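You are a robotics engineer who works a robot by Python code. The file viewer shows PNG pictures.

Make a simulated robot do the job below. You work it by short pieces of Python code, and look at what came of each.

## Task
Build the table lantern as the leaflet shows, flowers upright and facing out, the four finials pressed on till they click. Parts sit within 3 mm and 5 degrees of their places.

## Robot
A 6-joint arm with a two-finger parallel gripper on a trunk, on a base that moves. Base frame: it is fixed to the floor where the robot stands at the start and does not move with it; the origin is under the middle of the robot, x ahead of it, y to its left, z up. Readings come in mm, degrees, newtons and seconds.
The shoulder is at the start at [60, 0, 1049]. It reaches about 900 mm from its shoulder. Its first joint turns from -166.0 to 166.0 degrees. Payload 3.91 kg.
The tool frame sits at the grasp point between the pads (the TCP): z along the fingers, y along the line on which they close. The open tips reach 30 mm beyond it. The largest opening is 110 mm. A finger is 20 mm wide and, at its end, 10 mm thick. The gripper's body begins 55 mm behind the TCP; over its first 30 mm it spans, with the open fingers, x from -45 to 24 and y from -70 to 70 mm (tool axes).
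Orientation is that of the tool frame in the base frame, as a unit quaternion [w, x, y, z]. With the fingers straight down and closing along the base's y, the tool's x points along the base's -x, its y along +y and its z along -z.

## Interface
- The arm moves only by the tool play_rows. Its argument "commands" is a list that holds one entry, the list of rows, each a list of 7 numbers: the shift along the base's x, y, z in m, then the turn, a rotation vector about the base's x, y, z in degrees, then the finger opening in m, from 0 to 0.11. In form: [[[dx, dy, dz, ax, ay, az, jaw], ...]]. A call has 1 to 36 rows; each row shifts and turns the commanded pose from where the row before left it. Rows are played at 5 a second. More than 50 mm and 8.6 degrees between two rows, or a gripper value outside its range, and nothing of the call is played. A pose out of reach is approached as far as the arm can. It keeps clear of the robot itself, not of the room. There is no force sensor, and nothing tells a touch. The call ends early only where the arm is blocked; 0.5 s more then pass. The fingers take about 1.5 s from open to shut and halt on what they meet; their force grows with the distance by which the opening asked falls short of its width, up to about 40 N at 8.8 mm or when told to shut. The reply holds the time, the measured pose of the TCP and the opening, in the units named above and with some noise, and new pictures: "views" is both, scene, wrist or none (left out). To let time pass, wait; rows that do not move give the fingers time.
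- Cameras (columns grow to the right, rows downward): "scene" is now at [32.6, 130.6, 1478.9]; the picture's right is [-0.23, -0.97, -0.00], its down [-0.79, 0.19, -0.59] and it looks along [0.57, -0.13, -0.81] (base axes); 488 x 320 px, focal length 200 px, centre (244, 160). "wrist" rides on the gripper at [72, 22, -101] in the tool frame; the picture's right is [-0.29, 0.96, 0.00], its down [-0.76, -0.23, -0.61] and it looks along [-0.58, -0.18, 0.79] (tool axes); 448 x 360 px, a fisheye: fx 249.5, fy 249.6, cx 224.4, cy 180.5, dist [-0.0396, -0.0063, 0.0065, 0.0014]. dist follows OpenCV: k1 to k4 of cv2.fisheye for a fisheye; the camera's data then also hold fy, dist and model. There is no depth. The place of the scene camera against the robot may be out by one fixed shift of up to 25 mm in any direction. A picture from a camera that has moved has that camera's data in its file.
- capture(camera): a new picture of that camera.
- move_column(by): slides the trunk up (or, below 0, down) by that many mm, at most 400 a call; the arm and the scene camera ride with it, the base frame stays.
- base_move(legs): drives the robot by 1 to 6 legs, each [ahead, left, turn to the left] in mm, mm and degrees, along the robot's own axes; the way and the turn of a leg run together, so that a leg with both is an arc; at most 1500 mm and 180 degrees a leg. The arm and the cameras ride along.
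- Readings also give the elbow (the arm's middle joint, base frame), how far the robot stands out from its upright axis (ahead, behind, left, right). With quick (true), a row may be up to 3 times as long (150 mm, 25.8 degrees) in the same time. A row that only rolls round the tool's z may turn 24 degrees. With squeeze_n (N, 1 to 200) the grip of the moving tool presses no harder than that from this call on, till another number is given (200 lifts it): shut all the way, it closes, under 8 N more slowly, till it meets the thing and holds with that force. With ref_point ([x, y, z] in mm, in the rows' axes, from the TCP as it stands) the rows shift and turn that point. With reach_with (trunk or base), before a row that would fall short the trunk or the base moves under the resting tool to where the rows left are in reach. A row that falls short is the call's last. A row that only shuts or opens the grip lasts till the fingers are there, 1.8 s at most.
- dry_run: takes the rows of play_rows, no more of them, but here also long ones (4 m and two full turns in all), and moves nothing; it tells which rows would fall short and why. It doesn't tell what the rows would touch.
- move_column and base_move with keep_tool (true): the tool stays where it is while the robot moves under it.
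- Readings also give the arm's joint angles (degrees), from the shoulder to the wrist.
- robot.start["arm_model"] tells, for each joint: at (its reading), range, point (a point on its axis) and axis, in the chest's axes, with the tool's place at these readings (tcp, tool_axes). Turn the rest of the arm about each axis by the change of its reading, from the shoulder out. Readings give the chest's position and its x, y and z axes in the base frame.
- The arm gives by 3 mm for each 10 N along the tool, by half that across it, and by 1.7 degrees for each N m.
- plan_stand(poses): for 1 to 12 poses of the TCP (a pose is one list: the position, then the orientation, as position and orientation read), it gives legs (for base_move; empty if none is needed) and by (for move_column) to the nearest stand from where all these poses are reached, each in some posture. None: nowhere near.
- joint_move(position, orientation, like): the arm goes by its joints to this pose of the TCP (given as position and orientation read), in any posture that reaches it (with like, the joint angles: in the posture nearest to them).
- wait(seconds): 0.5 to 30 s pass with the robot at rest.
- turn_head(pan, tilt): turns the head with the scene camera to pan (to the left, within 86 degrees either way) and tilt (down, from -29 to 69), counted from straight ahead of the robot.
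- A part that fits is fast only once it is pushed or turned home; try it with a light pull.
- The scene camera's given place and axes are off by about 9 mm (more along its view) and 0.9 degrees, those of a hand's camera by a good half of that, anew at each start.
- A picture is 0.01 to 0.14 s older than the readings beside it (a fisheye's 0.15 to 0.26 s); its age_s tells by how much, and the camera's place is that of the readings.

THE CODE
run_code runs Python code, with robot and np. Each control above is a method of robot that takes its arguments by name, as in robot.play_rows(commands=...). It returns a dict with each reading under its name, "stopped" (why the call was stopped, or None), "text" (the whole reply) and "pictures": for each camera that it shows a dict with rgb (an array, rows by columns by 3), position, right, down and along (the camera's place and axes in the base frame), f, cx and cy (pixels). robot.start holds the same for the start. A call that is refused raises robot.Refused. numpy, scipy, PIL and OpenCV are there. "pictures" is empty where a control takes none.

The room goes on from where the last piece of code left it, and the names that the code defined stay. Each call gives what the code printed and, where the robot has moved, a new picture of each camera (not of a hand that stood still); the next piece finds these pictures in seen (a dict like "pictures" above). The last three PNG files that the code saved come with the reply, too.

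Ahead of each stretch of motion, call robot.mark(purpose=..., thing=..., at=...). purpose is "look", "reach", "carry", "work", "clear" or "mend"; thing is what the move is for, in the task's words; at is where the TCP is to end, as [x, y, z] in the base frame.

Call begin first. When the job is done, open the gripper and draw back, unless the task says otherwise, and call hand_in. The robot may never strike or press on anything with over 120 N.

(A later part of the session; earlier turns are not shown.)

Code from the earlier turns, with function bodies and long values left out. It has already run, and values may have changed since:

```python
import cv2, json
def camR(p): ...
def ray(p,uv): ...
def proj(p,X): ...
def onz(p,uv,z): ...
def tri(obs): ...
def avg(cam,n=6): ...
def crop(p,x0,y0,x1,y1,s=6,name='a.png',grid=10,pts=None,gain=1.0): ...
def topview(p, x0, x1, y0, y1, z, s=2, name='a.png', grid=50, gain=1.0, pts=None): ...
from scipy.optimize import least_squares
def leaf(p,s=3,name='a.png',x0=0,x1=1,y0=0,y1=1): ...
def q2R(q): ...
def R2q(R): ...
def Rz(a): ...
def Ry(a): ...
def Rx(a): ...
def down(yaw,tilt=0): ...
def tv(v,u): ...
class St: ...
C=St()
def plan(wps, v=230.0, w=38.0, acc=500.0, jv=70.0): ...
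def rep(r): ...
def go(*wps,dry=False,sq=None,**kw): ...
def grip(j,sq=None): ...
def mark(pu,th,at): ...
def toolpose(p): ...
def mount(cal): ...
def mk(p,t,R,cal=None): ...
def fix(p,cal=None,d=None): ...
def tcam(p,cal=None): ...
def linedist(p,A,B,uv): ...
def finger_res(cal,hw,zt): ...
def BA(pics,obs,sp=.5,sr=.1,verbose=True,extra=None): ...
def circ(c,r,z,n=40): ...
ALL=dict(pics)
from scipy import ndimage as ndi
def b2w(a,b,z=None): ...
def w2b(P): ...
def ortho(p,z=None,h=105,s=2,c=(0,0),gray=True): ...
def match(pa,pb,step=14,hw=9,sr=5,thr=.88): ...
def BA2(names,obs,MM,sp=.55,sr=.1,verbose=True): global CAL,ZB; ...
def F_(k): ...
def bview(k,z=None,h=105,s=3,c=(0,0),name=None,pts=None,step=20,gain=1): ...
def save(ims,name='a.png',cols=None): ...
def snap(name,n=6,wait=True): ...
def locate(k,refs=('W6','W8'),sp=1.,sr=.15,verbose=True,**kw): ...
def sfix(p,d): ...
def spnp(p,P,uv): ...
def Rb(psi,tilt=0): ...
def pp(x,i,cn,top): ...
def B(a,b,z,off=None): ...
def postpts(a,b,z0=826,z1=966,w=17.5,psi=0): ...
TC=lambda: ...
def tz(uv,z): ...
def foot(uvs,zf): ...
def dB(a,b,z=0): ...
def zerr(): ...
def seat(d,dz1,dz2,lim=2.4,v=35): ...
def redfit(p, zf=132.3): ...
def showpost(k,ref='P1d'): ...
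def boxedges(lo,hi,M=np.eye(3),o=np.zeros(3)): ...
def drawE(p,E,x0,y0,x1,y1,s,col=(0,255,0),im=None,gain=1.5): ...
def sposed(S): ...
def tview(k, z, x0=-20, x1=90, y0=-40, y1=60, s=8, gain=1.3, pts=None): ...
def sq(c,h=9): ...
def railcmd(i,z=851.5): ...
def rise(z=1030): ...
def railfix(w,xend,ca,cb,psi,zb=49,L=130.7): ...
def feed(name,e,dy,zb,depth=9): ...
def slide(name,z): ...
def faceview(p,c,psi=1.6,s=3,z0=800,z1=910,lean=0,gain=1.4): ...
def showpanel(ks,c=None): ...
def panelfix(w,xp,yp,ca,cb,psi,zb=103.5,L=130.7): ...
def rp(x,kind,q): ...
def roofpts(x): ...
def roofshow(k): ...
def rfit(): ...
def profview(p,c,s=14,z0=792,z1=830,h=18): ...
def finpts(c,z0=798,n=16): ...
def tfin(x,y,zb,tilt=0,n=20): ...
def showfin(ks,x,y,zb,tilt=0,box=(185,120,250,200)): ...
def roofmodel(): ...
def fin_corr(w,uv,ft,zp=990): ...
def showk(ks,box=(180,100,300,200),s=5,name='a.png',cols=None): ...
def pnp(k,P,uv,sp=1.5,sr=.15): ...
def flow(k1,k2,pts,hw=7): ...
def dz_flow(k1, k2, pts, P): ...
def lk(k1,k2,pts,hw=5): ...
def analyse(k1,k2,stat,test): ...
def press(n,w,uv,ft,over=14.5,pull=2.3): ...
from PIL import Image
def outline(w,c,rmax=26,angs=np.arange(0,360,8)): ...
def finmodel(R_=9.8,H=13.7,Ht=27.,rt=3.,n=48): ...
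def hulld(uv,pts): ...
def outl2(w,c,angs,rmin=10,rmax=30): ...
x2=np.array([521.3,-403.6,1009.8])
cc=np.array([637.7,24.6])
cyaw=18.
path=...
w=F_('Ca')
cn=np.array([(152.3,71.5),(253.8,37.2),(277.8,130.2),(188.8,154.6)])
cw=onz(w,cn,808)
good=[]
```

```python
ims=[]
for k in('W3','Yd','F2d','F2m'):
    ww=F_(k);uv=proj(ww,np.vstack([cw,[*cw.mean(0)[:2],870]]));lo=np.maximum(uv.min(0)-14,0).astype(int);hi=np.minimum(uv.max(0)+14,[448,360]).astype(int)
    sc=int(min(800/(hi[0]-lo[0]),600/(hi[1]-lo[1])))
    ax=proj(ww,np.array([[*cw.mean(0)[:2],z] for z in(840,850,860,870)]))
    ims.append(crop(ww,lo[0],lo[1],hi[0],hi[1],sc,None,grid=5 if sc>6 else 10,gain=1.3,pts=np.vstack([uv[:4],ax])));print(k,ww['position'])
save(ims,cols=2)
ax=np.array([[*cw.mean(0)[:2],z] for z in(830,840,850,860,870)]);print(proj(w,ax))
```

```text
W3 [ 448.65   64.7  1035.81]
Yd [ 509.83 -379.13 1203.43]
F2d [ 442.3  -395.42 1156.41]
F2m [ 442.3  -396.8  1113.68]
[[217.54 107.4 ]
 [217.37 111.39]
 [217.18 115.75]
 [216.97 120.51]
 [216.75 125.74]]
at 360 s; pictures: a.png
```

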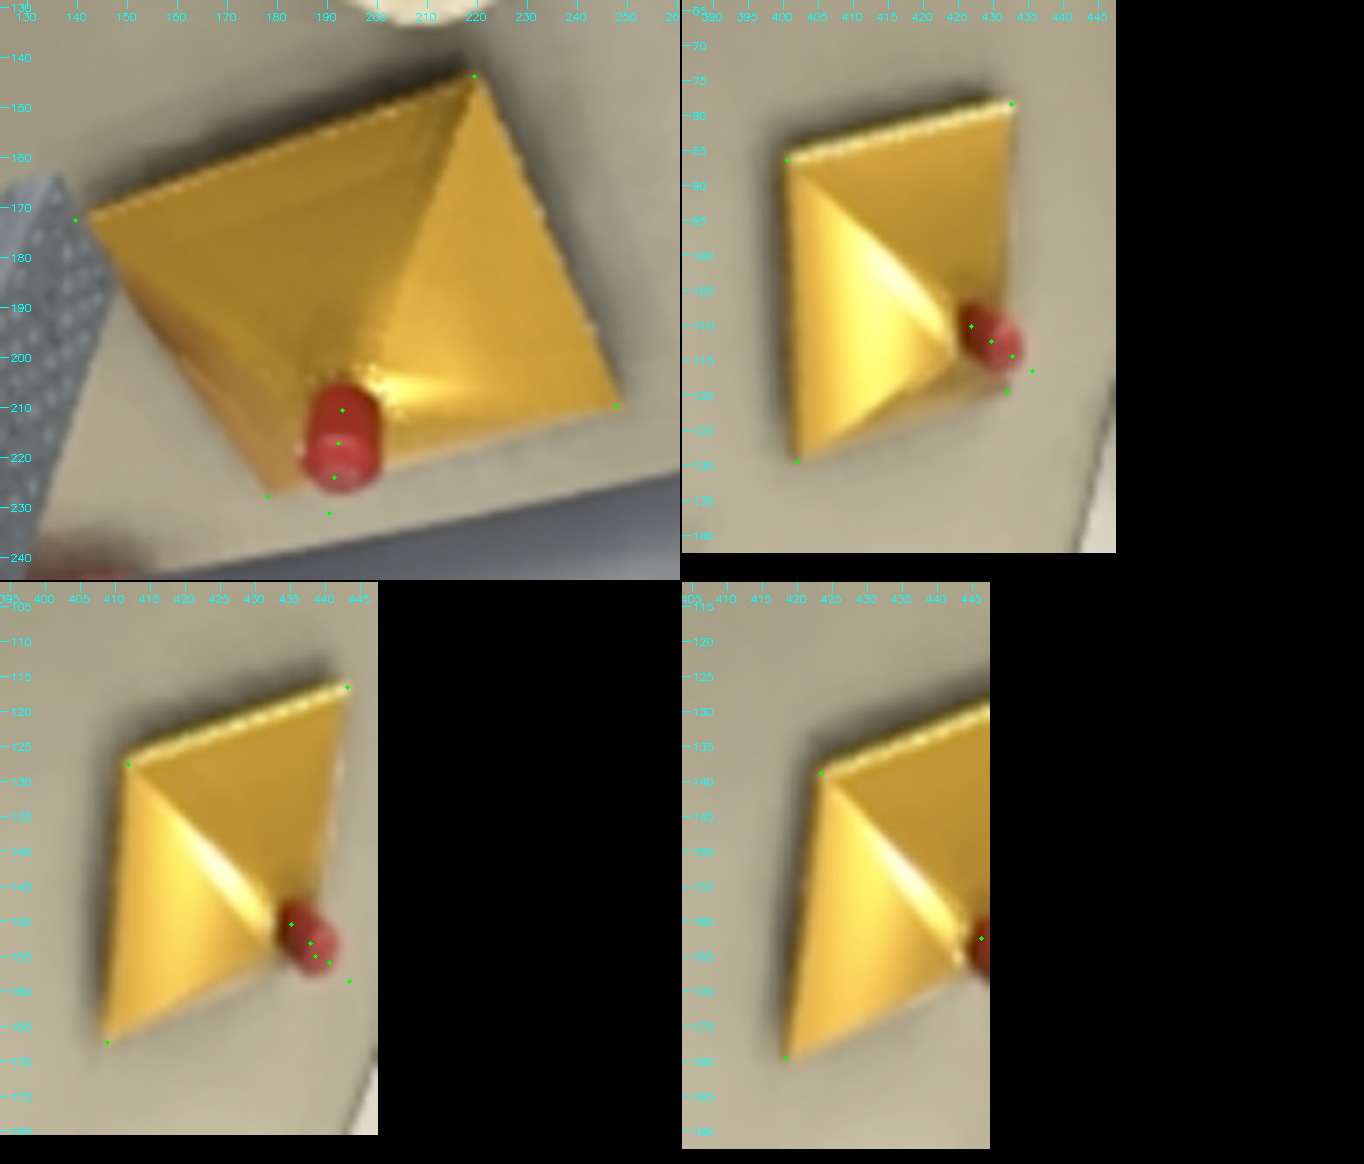

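```python
cc=cw.mean(0)[:2];cyaw=18.2
offc=w['t']-C.p;print(offc)
Gc=np.array([*cc,872.5])
mark('reach','cap',Gc)
go(dict(p=Gc-offc,R=down(cyaw),j=27,v=110))
snap('Cb',6)
showk(['Cb'],box=(170,110,270,200),s=7)
```

```text
[-0.86  0.91  2.75]
t 362.0 pos [638.9, 23.9, 872.7] err [-0.39  1.92  2.95] rot err [-0.24  0.08 -0.01] gap 27.3 J [-16.5, 40.3, 0.0, 97.0, -0.1, 42.9, 13.4] chest z 1049.9  
Cb cam-cmd [0.53 1.09 3.26] read-cmd [-0.49  1.92  2.95] [-0.23  0.21  0.07]
at 363 s; pictures: scene, wrist, a.png
```

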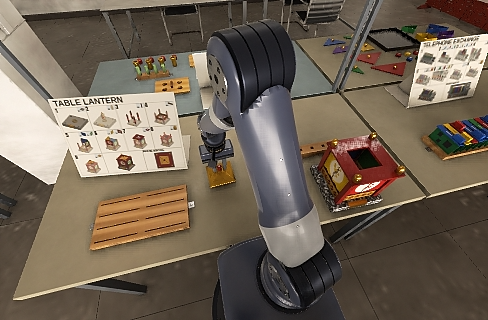

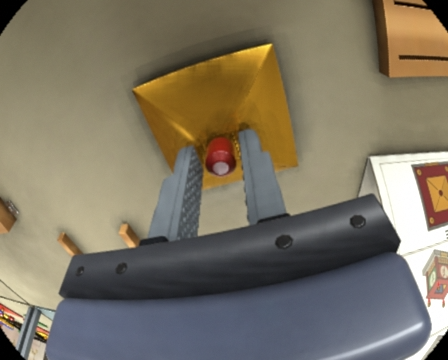

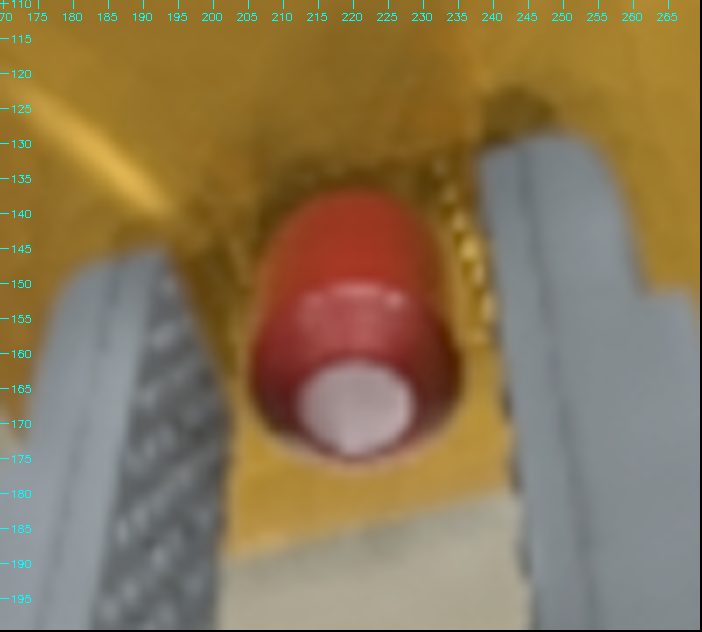

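```python
grip(0,sq=40)
snap('Cc',6)
tgt=B(0,0,1043)
mark('carry','cap',b2w(0,0,1043))
path=[dict(p=C.p+[0,-4,70],r=45,v=170),dict(p=[622,-215,1108],R=down(15.5),r=90),dict(p=[*tgt[:2],1108],R=Rb(0),r=22),dict(p=[*tgt[:2],1062],v=80)]
go(*path,dry=True)
print(ALL['Cc']['gap'])
if ALL['Cc']['gap']>11:
    go(*path)
    snap('Cd',8)
    w=F_('Cd');Image.fromarray(crop(w,0,0,448,360,3,None,grid=20,gain=1.1,pts=proj(w,roofmodel()+[0,0,1.5]))).save('w.png')
```

```text
t 363.2 pos [638.8, 23.4, 872.3] err [-0.49  1.42  2.55] rot err [-0.36  0.06 -0.01] gap 16.8 J [-16.5, 40.3, 0.0, 97.0, -0.1, 42.9, 13.4] chest z 1049.8  
Cc cam-cmd [0.58 0.69 2.92] read-cmd [-0.39  1.52  2.55] [-0.29  0.24  0.07]
18 rows; every row is in reach
16.7
t 368.3 pos [605.6, -454.6, 1062.6] err [-0.25  1.1   0.6 ] rot err [-0.13  0.1   0.11] gap 16.7 J [53.7, 20.7, 0.0, 86.9, -0.1, 72.3, -52.2] chest z 1048.0  
Cd cam-cmd [-0.2   1.24  2.07] read-cmd [0.15 0.9  1.1 ] [-0.18  0.03  0.26]
at 369 s; pictures: scene, wrist, w.png
```

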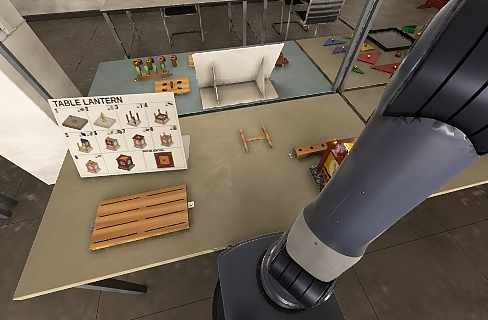

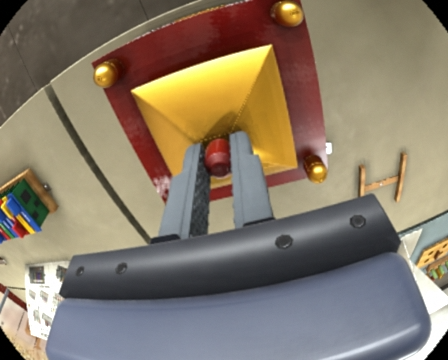

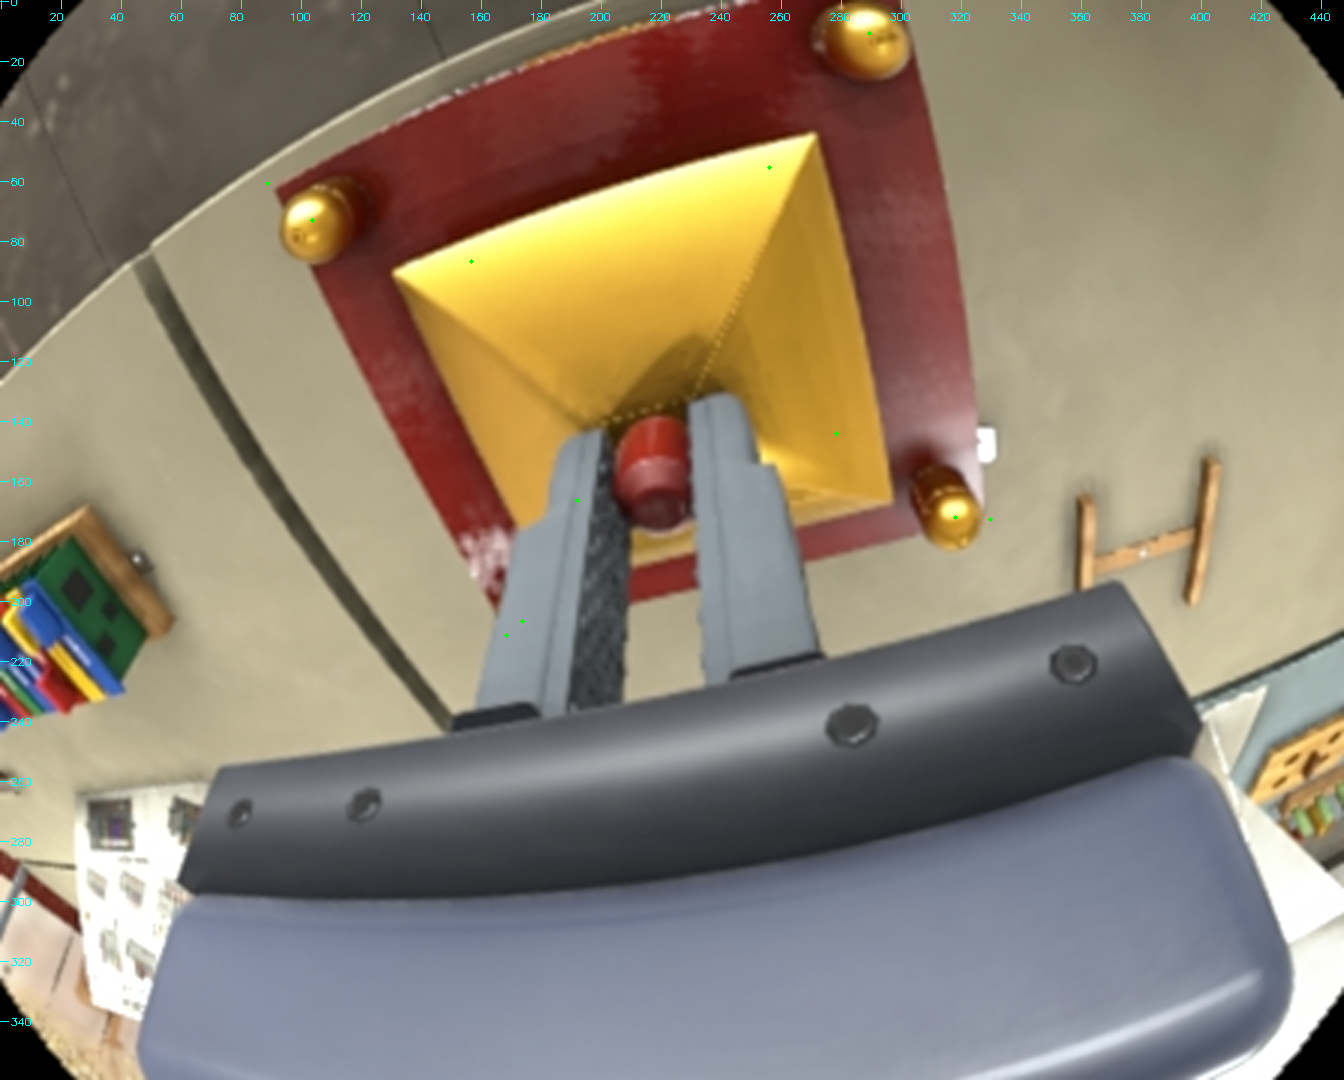

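```python
zr=w['t'][2]-(ALL['Cc']['raw'][0][2]-808);print(zr)
def edgefit(w,z,c,half,side,rng,srch=6):
    # side: unit normal (a,b); returns offsets of the strongest colour edge along the normal
    n=np.array(side,float);t=np.array([-n[1],n[0]]);im=w['rgb'].astype(float);o=[]
    for s_ in rng:
        ds=np.arange(-srch,srch,.1);ab=np.array(c)+np.outer(half+ds,n)+s_*t
        uv=proj(w,b2w(ab[:,0],ab[:,1],z))
        if uv.min()<1: continue
        pr=np.stack([ndi.map_coordinates(im[...,k],[uv[:,1],uv[:,0]],order=3) for k in range(3)],1)
        g=np.linalg.norm(ndi.gaussian_filter1d(pr,4,axis=0,order=1),axis=1);i=np.argmax(g);o.append(ab[i])
    return np.array(o)
def sqfit(groups,h0):
    def f(q):
        c,s=np.cos(np.radians(q[2])),np.sin(np.radians(q[2]));R_=np.array([[c,-s],[s,c]])
        return np.concatenate([(P-q[:2])@(R_@np.array(n,float))-q[3] for n,P in groups])
    s=least_squares(f,[0,0,0,h0],loss='soft_l1',f_scale=.3);return s.x,np.sqrt(np.mean(s.fun**2))
gr=[((-1,0),edgefit(w,977.5,(0,0),86,(-1,0),np.arange(-40,80,5),4)),((0,1),edgefit(w,977.5,(0,0),86,(0,1),np.arange(-30,55,5),4)),((0,-1),edgefit(w,977.5,(0,0),86,(0,-1),np.arange(-45,60,5),4)),((1,0),edgefit(w,977.5,(0,0),86,(1,0),np.r_[np.arange(30,56,4),np.arange(-27,-12,3)],4))]
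gc=[((-1,0),edgefit(w,zr,(0,0),50,(-1,0),np.arange(-44,45,4),4)),((0,1),edgefit(w,zr,(0,0),50,(0,1),np.arange(-44,45,4),4)),((0,-1),edgefit(w,zr,(0,0),50,(0,-1),np.arange(-44,30,4),4)),((1,0),edgefit(w,zr,(0,0),50,(1,0),np.r_[np.arange(28,46,3),np.arange(-16,-4,3)],4))]
print('roof',sqfit(gr,86));print('cap',sqfit(gc,50))
save([bview(w,977.5,h=100,s=4,pts=np.vstack([P for _,P in gr])),bview(w,zr,h=100,s=4,pts=np.vstack([P for _,P in gc]))])
print(lk('Cc','Cd',[(133,91),(271,46),(295,166),(219,165)],5))
```

```text
999.0961259974553
roof (array([ 0.72, -0.42,  0.06, 84.27]), np.float64(0.4520662808409327))
cap (array([ 1.8 , -0.93, -0.02, 51.23]), np.float64(0.6999557467728286))
[[-3.77  0.99  0.59  0.37]
 [ 1.01 -0.29  0.28  0.22]
 [-4.86 -3.06  0.86  0.59]
 [ 0.47 11.03  1.21  0.35]]
at 369 s; pictures: a.png
```

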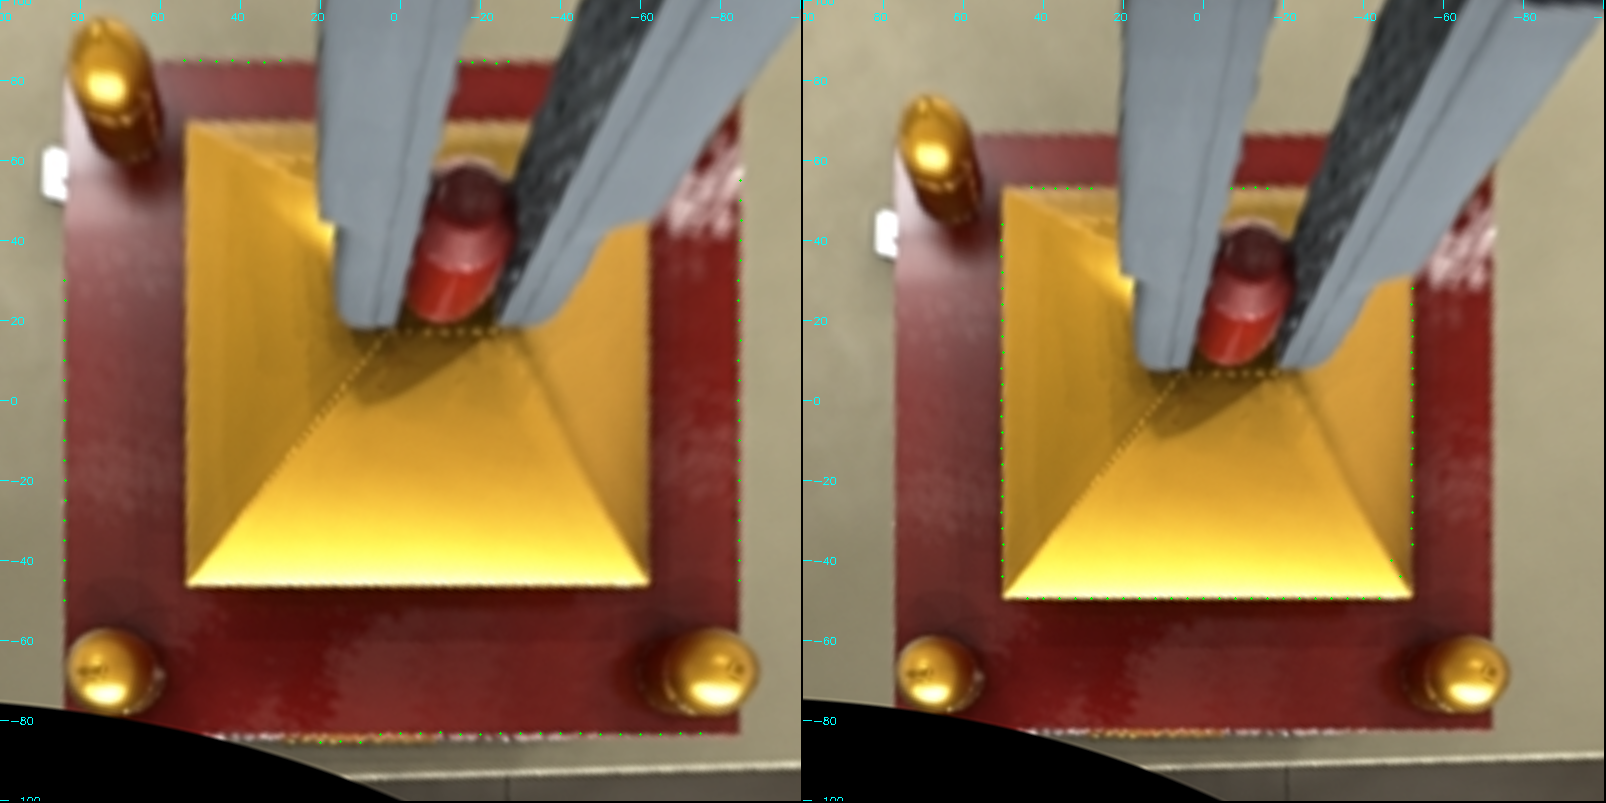

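```python
pc=C.p+dB(-0.6,0.35)
go(dict(p=[*pc[:2],1056],r=2,v=40),dict(p=[*pc[:2],1046.5],v=35))
if zerr()<3.4:
    go(dict(p=[*pc[:2],1038.5],v=25))
snap('Ce',8)
w=F_('Ce');print(w['t'])
save([bview(w,977.5,h=100,s=4),crop(w,80,0,380,260,3,None,grid=20)])
```

```text
t 369.7 pos [604.0, -454.3, 1049.0] err [-1.19  1.2   2.5 ] rot err [-0.13  0.1   0.11] gap 16.7 J [53.7, 21.6, 0.0, 88.4, -0.1, 69.9, -52.2] chest z 1048.0  
t 370.5 pos [605.6, -454.2, 1043.8] err [0.41 1.3  5.3 ] rot err [-0.13  0.1   0.11] gap 16.7 J [53.6, 22.1, 0.0, 88.9, -0.2, 69.0, -52.0] chest z 1048.1  
Ce cam-cmd [-0.74  1.73  3.53] read-cmd [0.41 1.4  5.3 ] [-0.27  0.15  0.16]
[ 605.02 -453.93 1042.92]
at 371 s; pictures: scene, wrist, a.png
```

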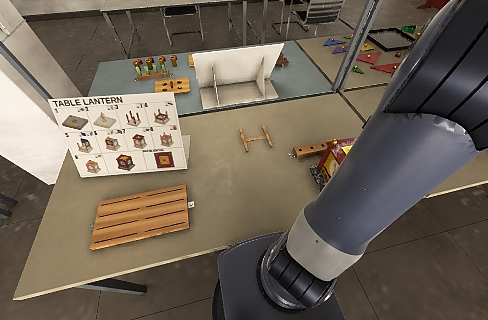

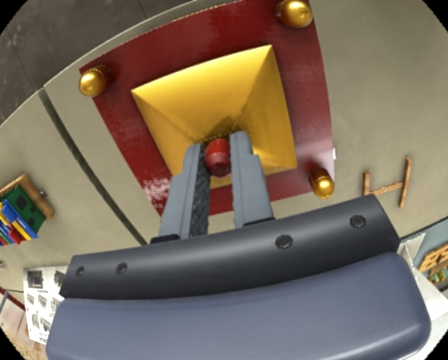

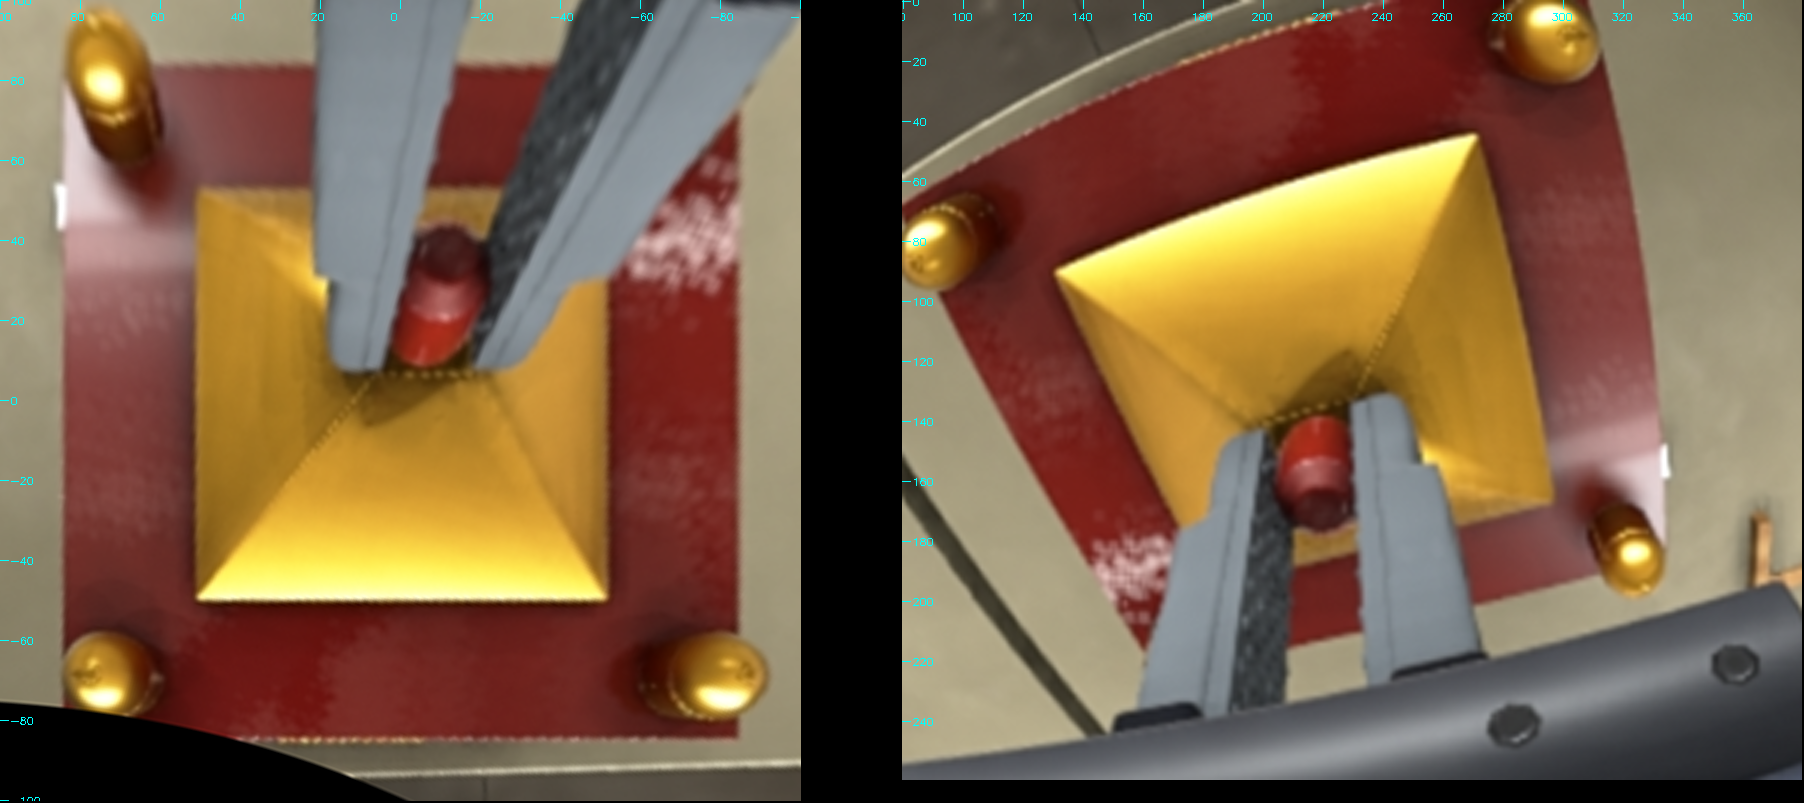

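```python
end=np.array([585,-150,1125.])
mark('clear','cap',end)
go(dict(p=C.p+[0,0,1.5],j=34),sq=200)
go(dict(p=C.p+[0,0,75],r=35,v=160,j=45),dict(p=end,j=70))
snap('Z',10)
S=sposed(avg('scene',12))
crop(S,300,115,425,230,9,'a.png',grid=10,gain=1.15)
w=F_('Z');Image.fromarray(crop(w,0,0,448,360,3,None,grid=20,gain=1.1)).save('w.png')
```

```text
t 373.2 pos [603.7, -455.8, 1043.1] err [-1.49 -0.3   3.1 ] rot err [-0.03  0.23  0.11] gap 33.8 J [53.8, 22.2, 0.0, 88.9, -0.2, 69.0, -52.1] chest z 1048.0  
t 376.3 pos [586.1, -149.8, 1128.7] err [1.1 0.2 3.7] rot err [-0.01  0.11  0.11] gap 69.6 J [6.3, 1.5, 0.0, 97.0, 0.0, 81.6, -4.7] chest z 1048.6  
Z cam-cmd [1.95 1.75 3.8 ] read-cmd [1.1 0.2 3.8] [-0.09  0.08  0.09]
at 377 s; pictures: scene, wrist, a.png, w.png
```

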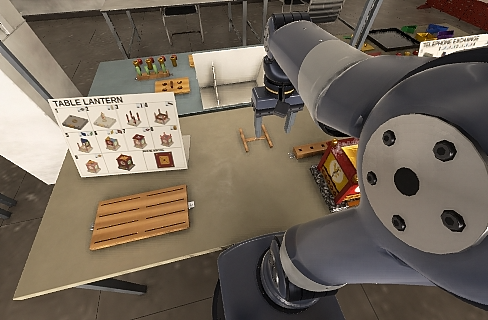

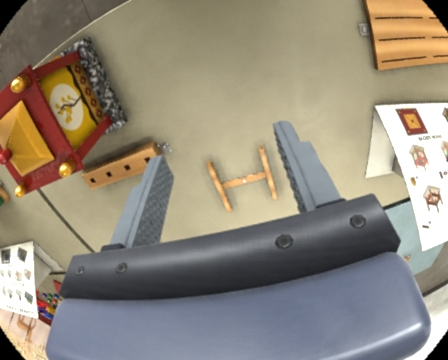

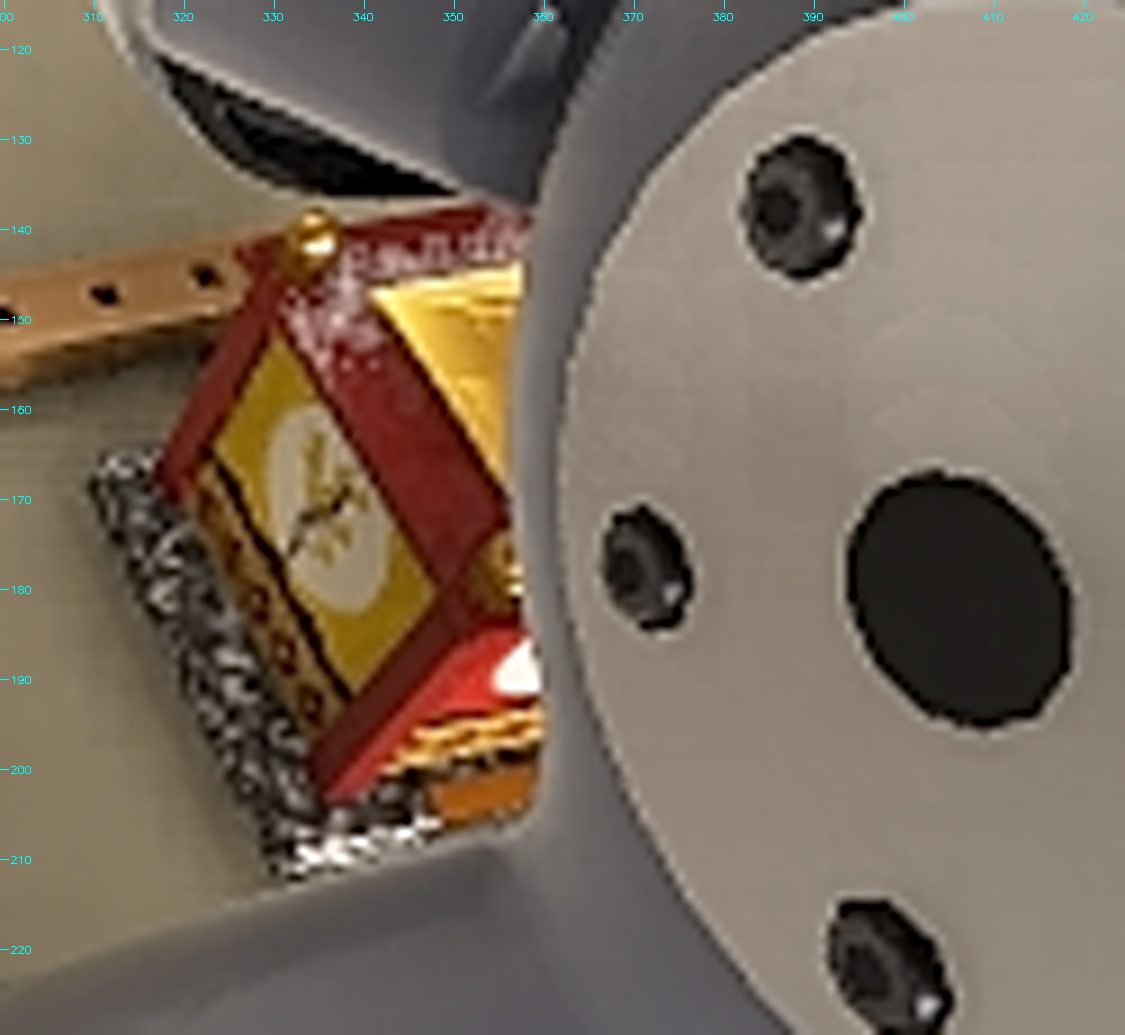

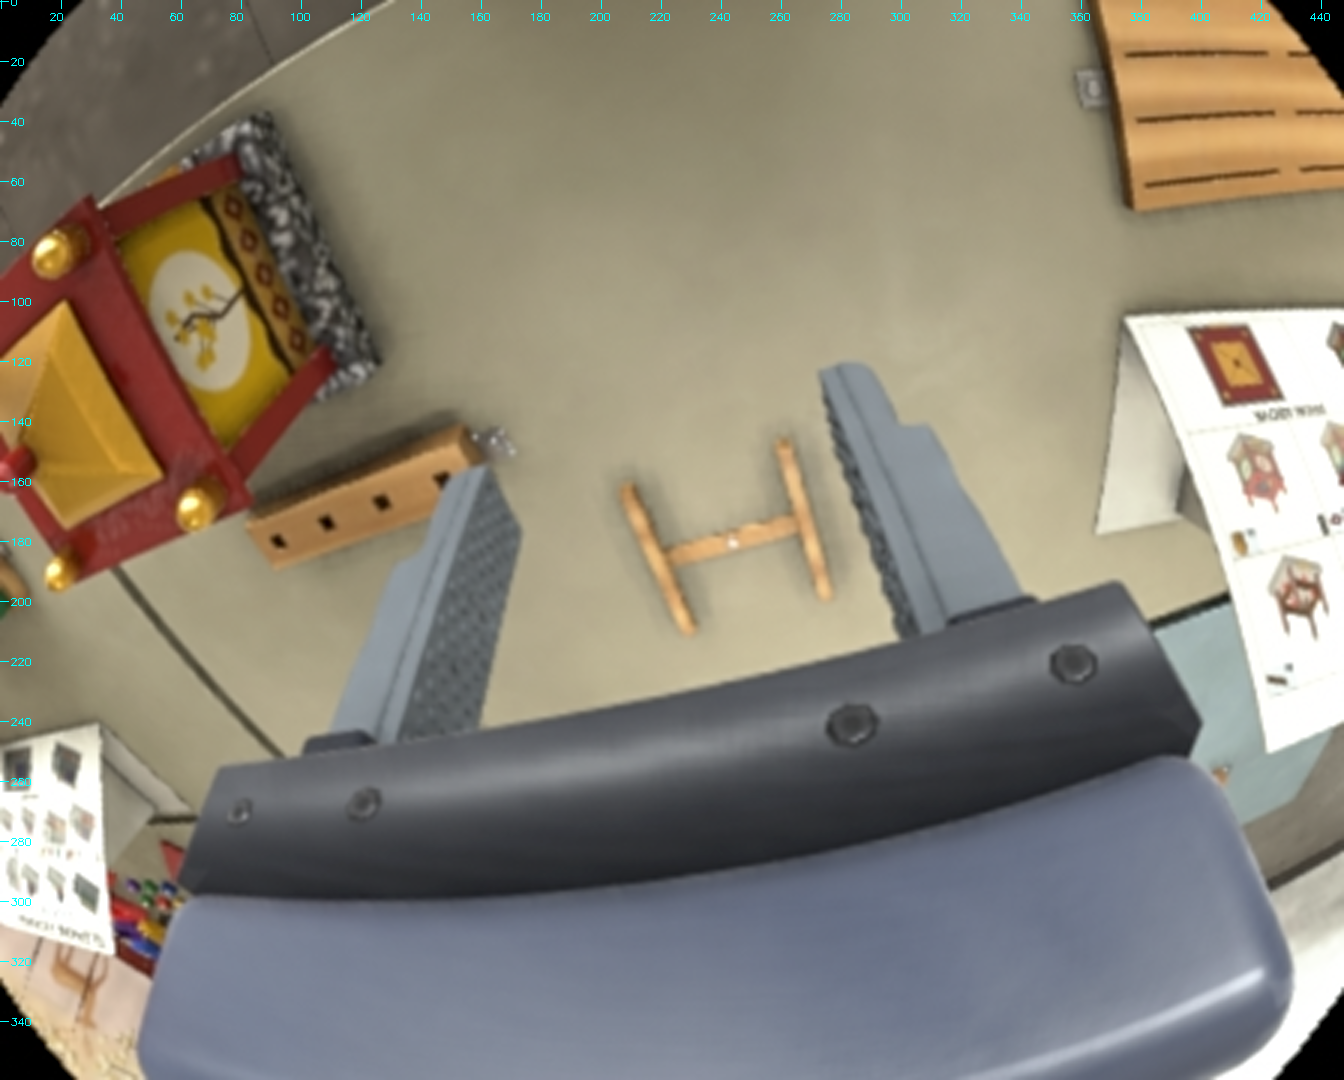

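```python
def face(w,side,off=70,s=4,gain=1.4):
    n={'L':(0,1),'F':(-1,0),'R':(0,-1),'B':(1,0)}[side];n=np.array(n,float);t=np.array([-n[1],n[0]])
    ts=np.arange(-100,100,1/s);zs=np.arange(1020,810,-1/s);Z_,T_=np.meshgrid(zs,ts,indexing='ij')
    P=b2w(off*n[0]+T_*t[0],off*n[1]+T_*t[1],Z_);uv=proj(w,P).astype(np.float32)
    im=cv2.remap(w['rgb'],uv[...,0],uv[...,1],cv2.INTER_CUBIC);im=(255*(im/255.)**(1/gain)).astype(np.uint8)
    for z in range(820,1020,10):
        i=int((1020-z)*s);cv2.line(im,(0,i),(10,i),(0,255,255),1);cv2.putText(im,str(z),(12,i+4),0,.35,(0,255,255),1)
    return im
cand=[]
for k in list(ALL)[list(ALL).index('Yg'):]:
    ww=F_(k);ab=w2b(ww['position']);uv=proj(ww,b2w(0,70,880))
    if ab[1]>100 and 5<uv[0]<443 and 5<uv[1]<250: cand.append((k,ab.round(),uv.round()))
print(cand)
wz=locate('Z') if False else F_('Z')
save([face(wz,'L',s=3)]+[face(F_(k),'L',s=3) for k,_,_ in cand[:5] if k!='Z'],cols=3)
save([face(F_(k),'F',s=3) for k in('F1i','F1m','F2q')],'b.png')
```

```text
[('F1a', array([-114.,  241.]), array([  6., 214.])), ('Z', array([-21., 326.]), array([77., 98.]))]
at 377 s; pictures: a.png, b.png
```

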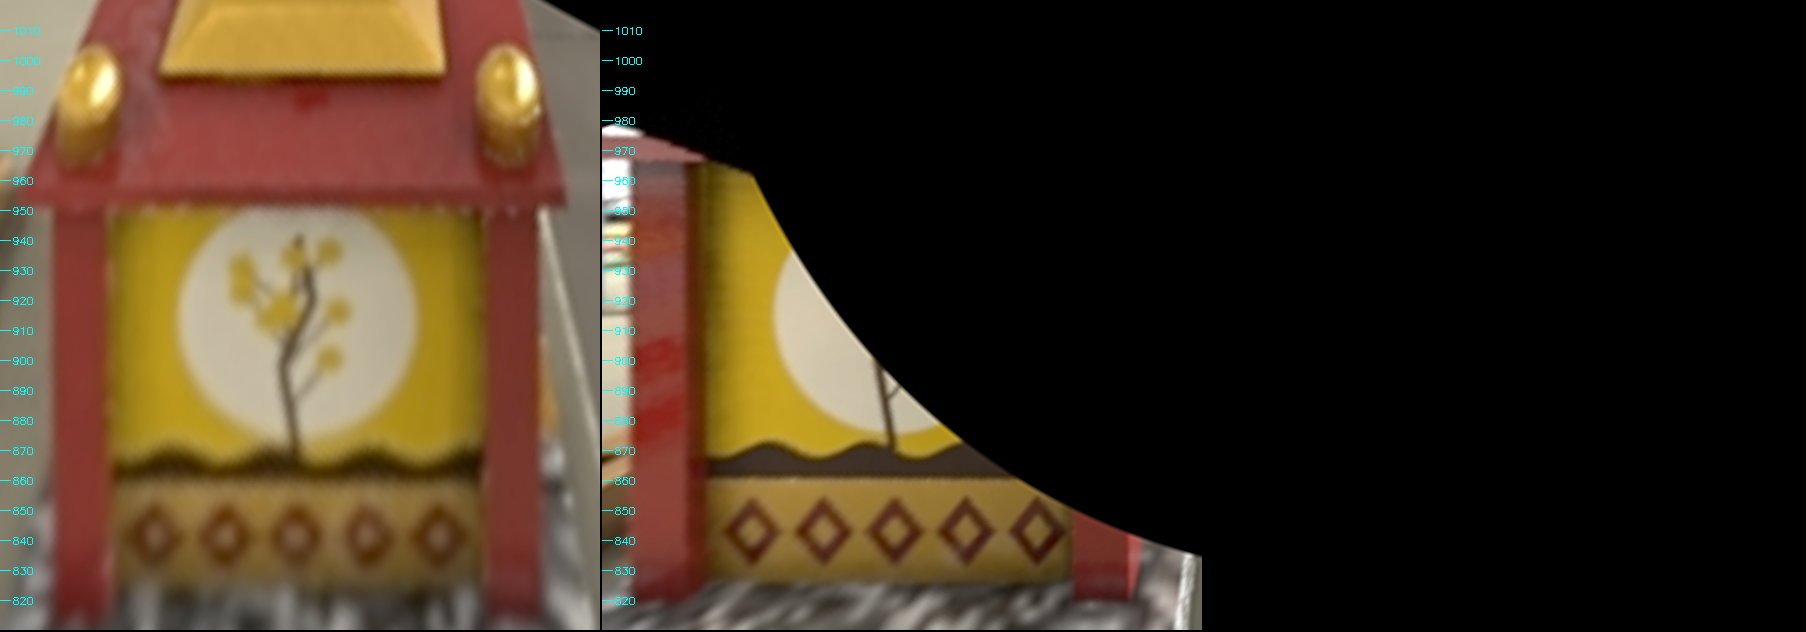

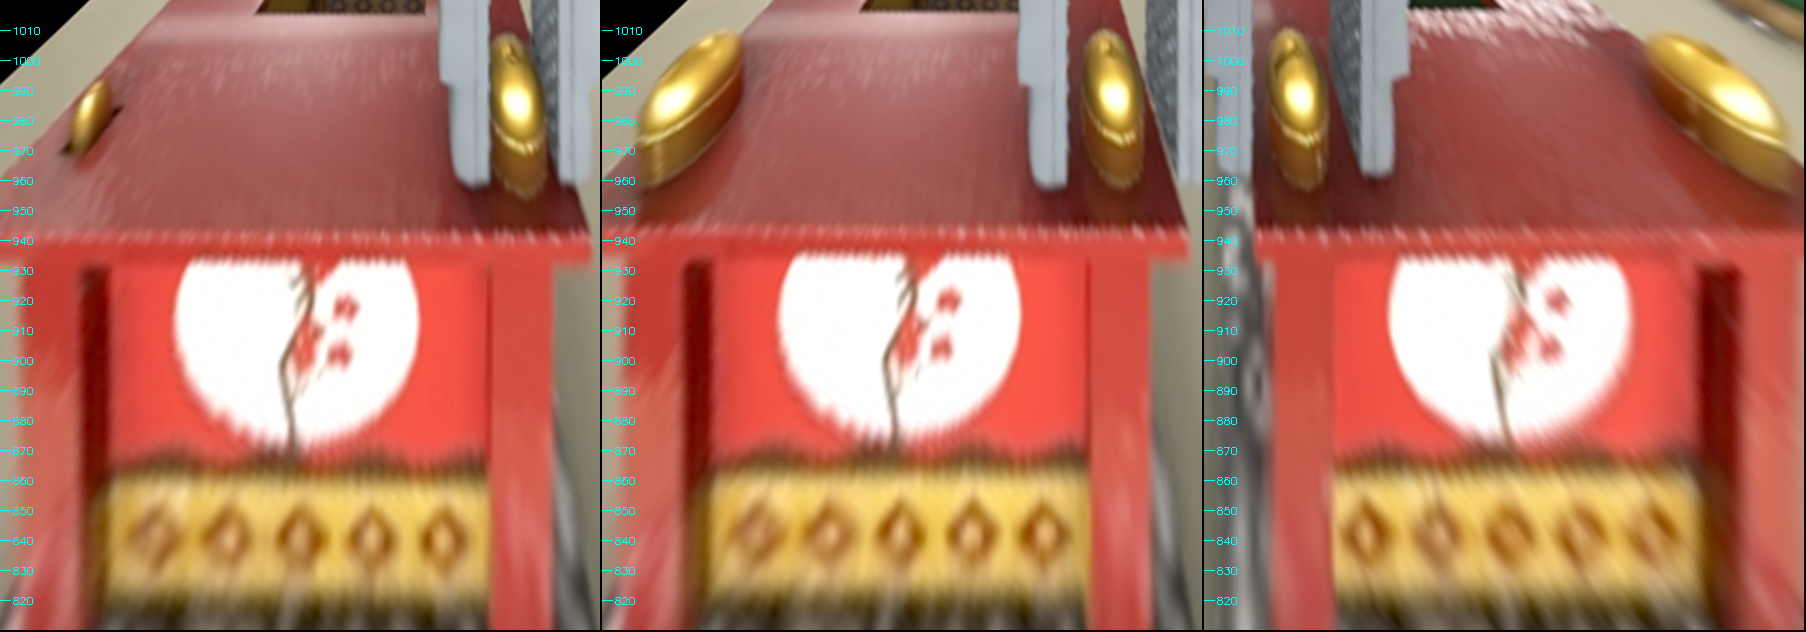

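Request:
hand_in()

```text
Handed in.
```

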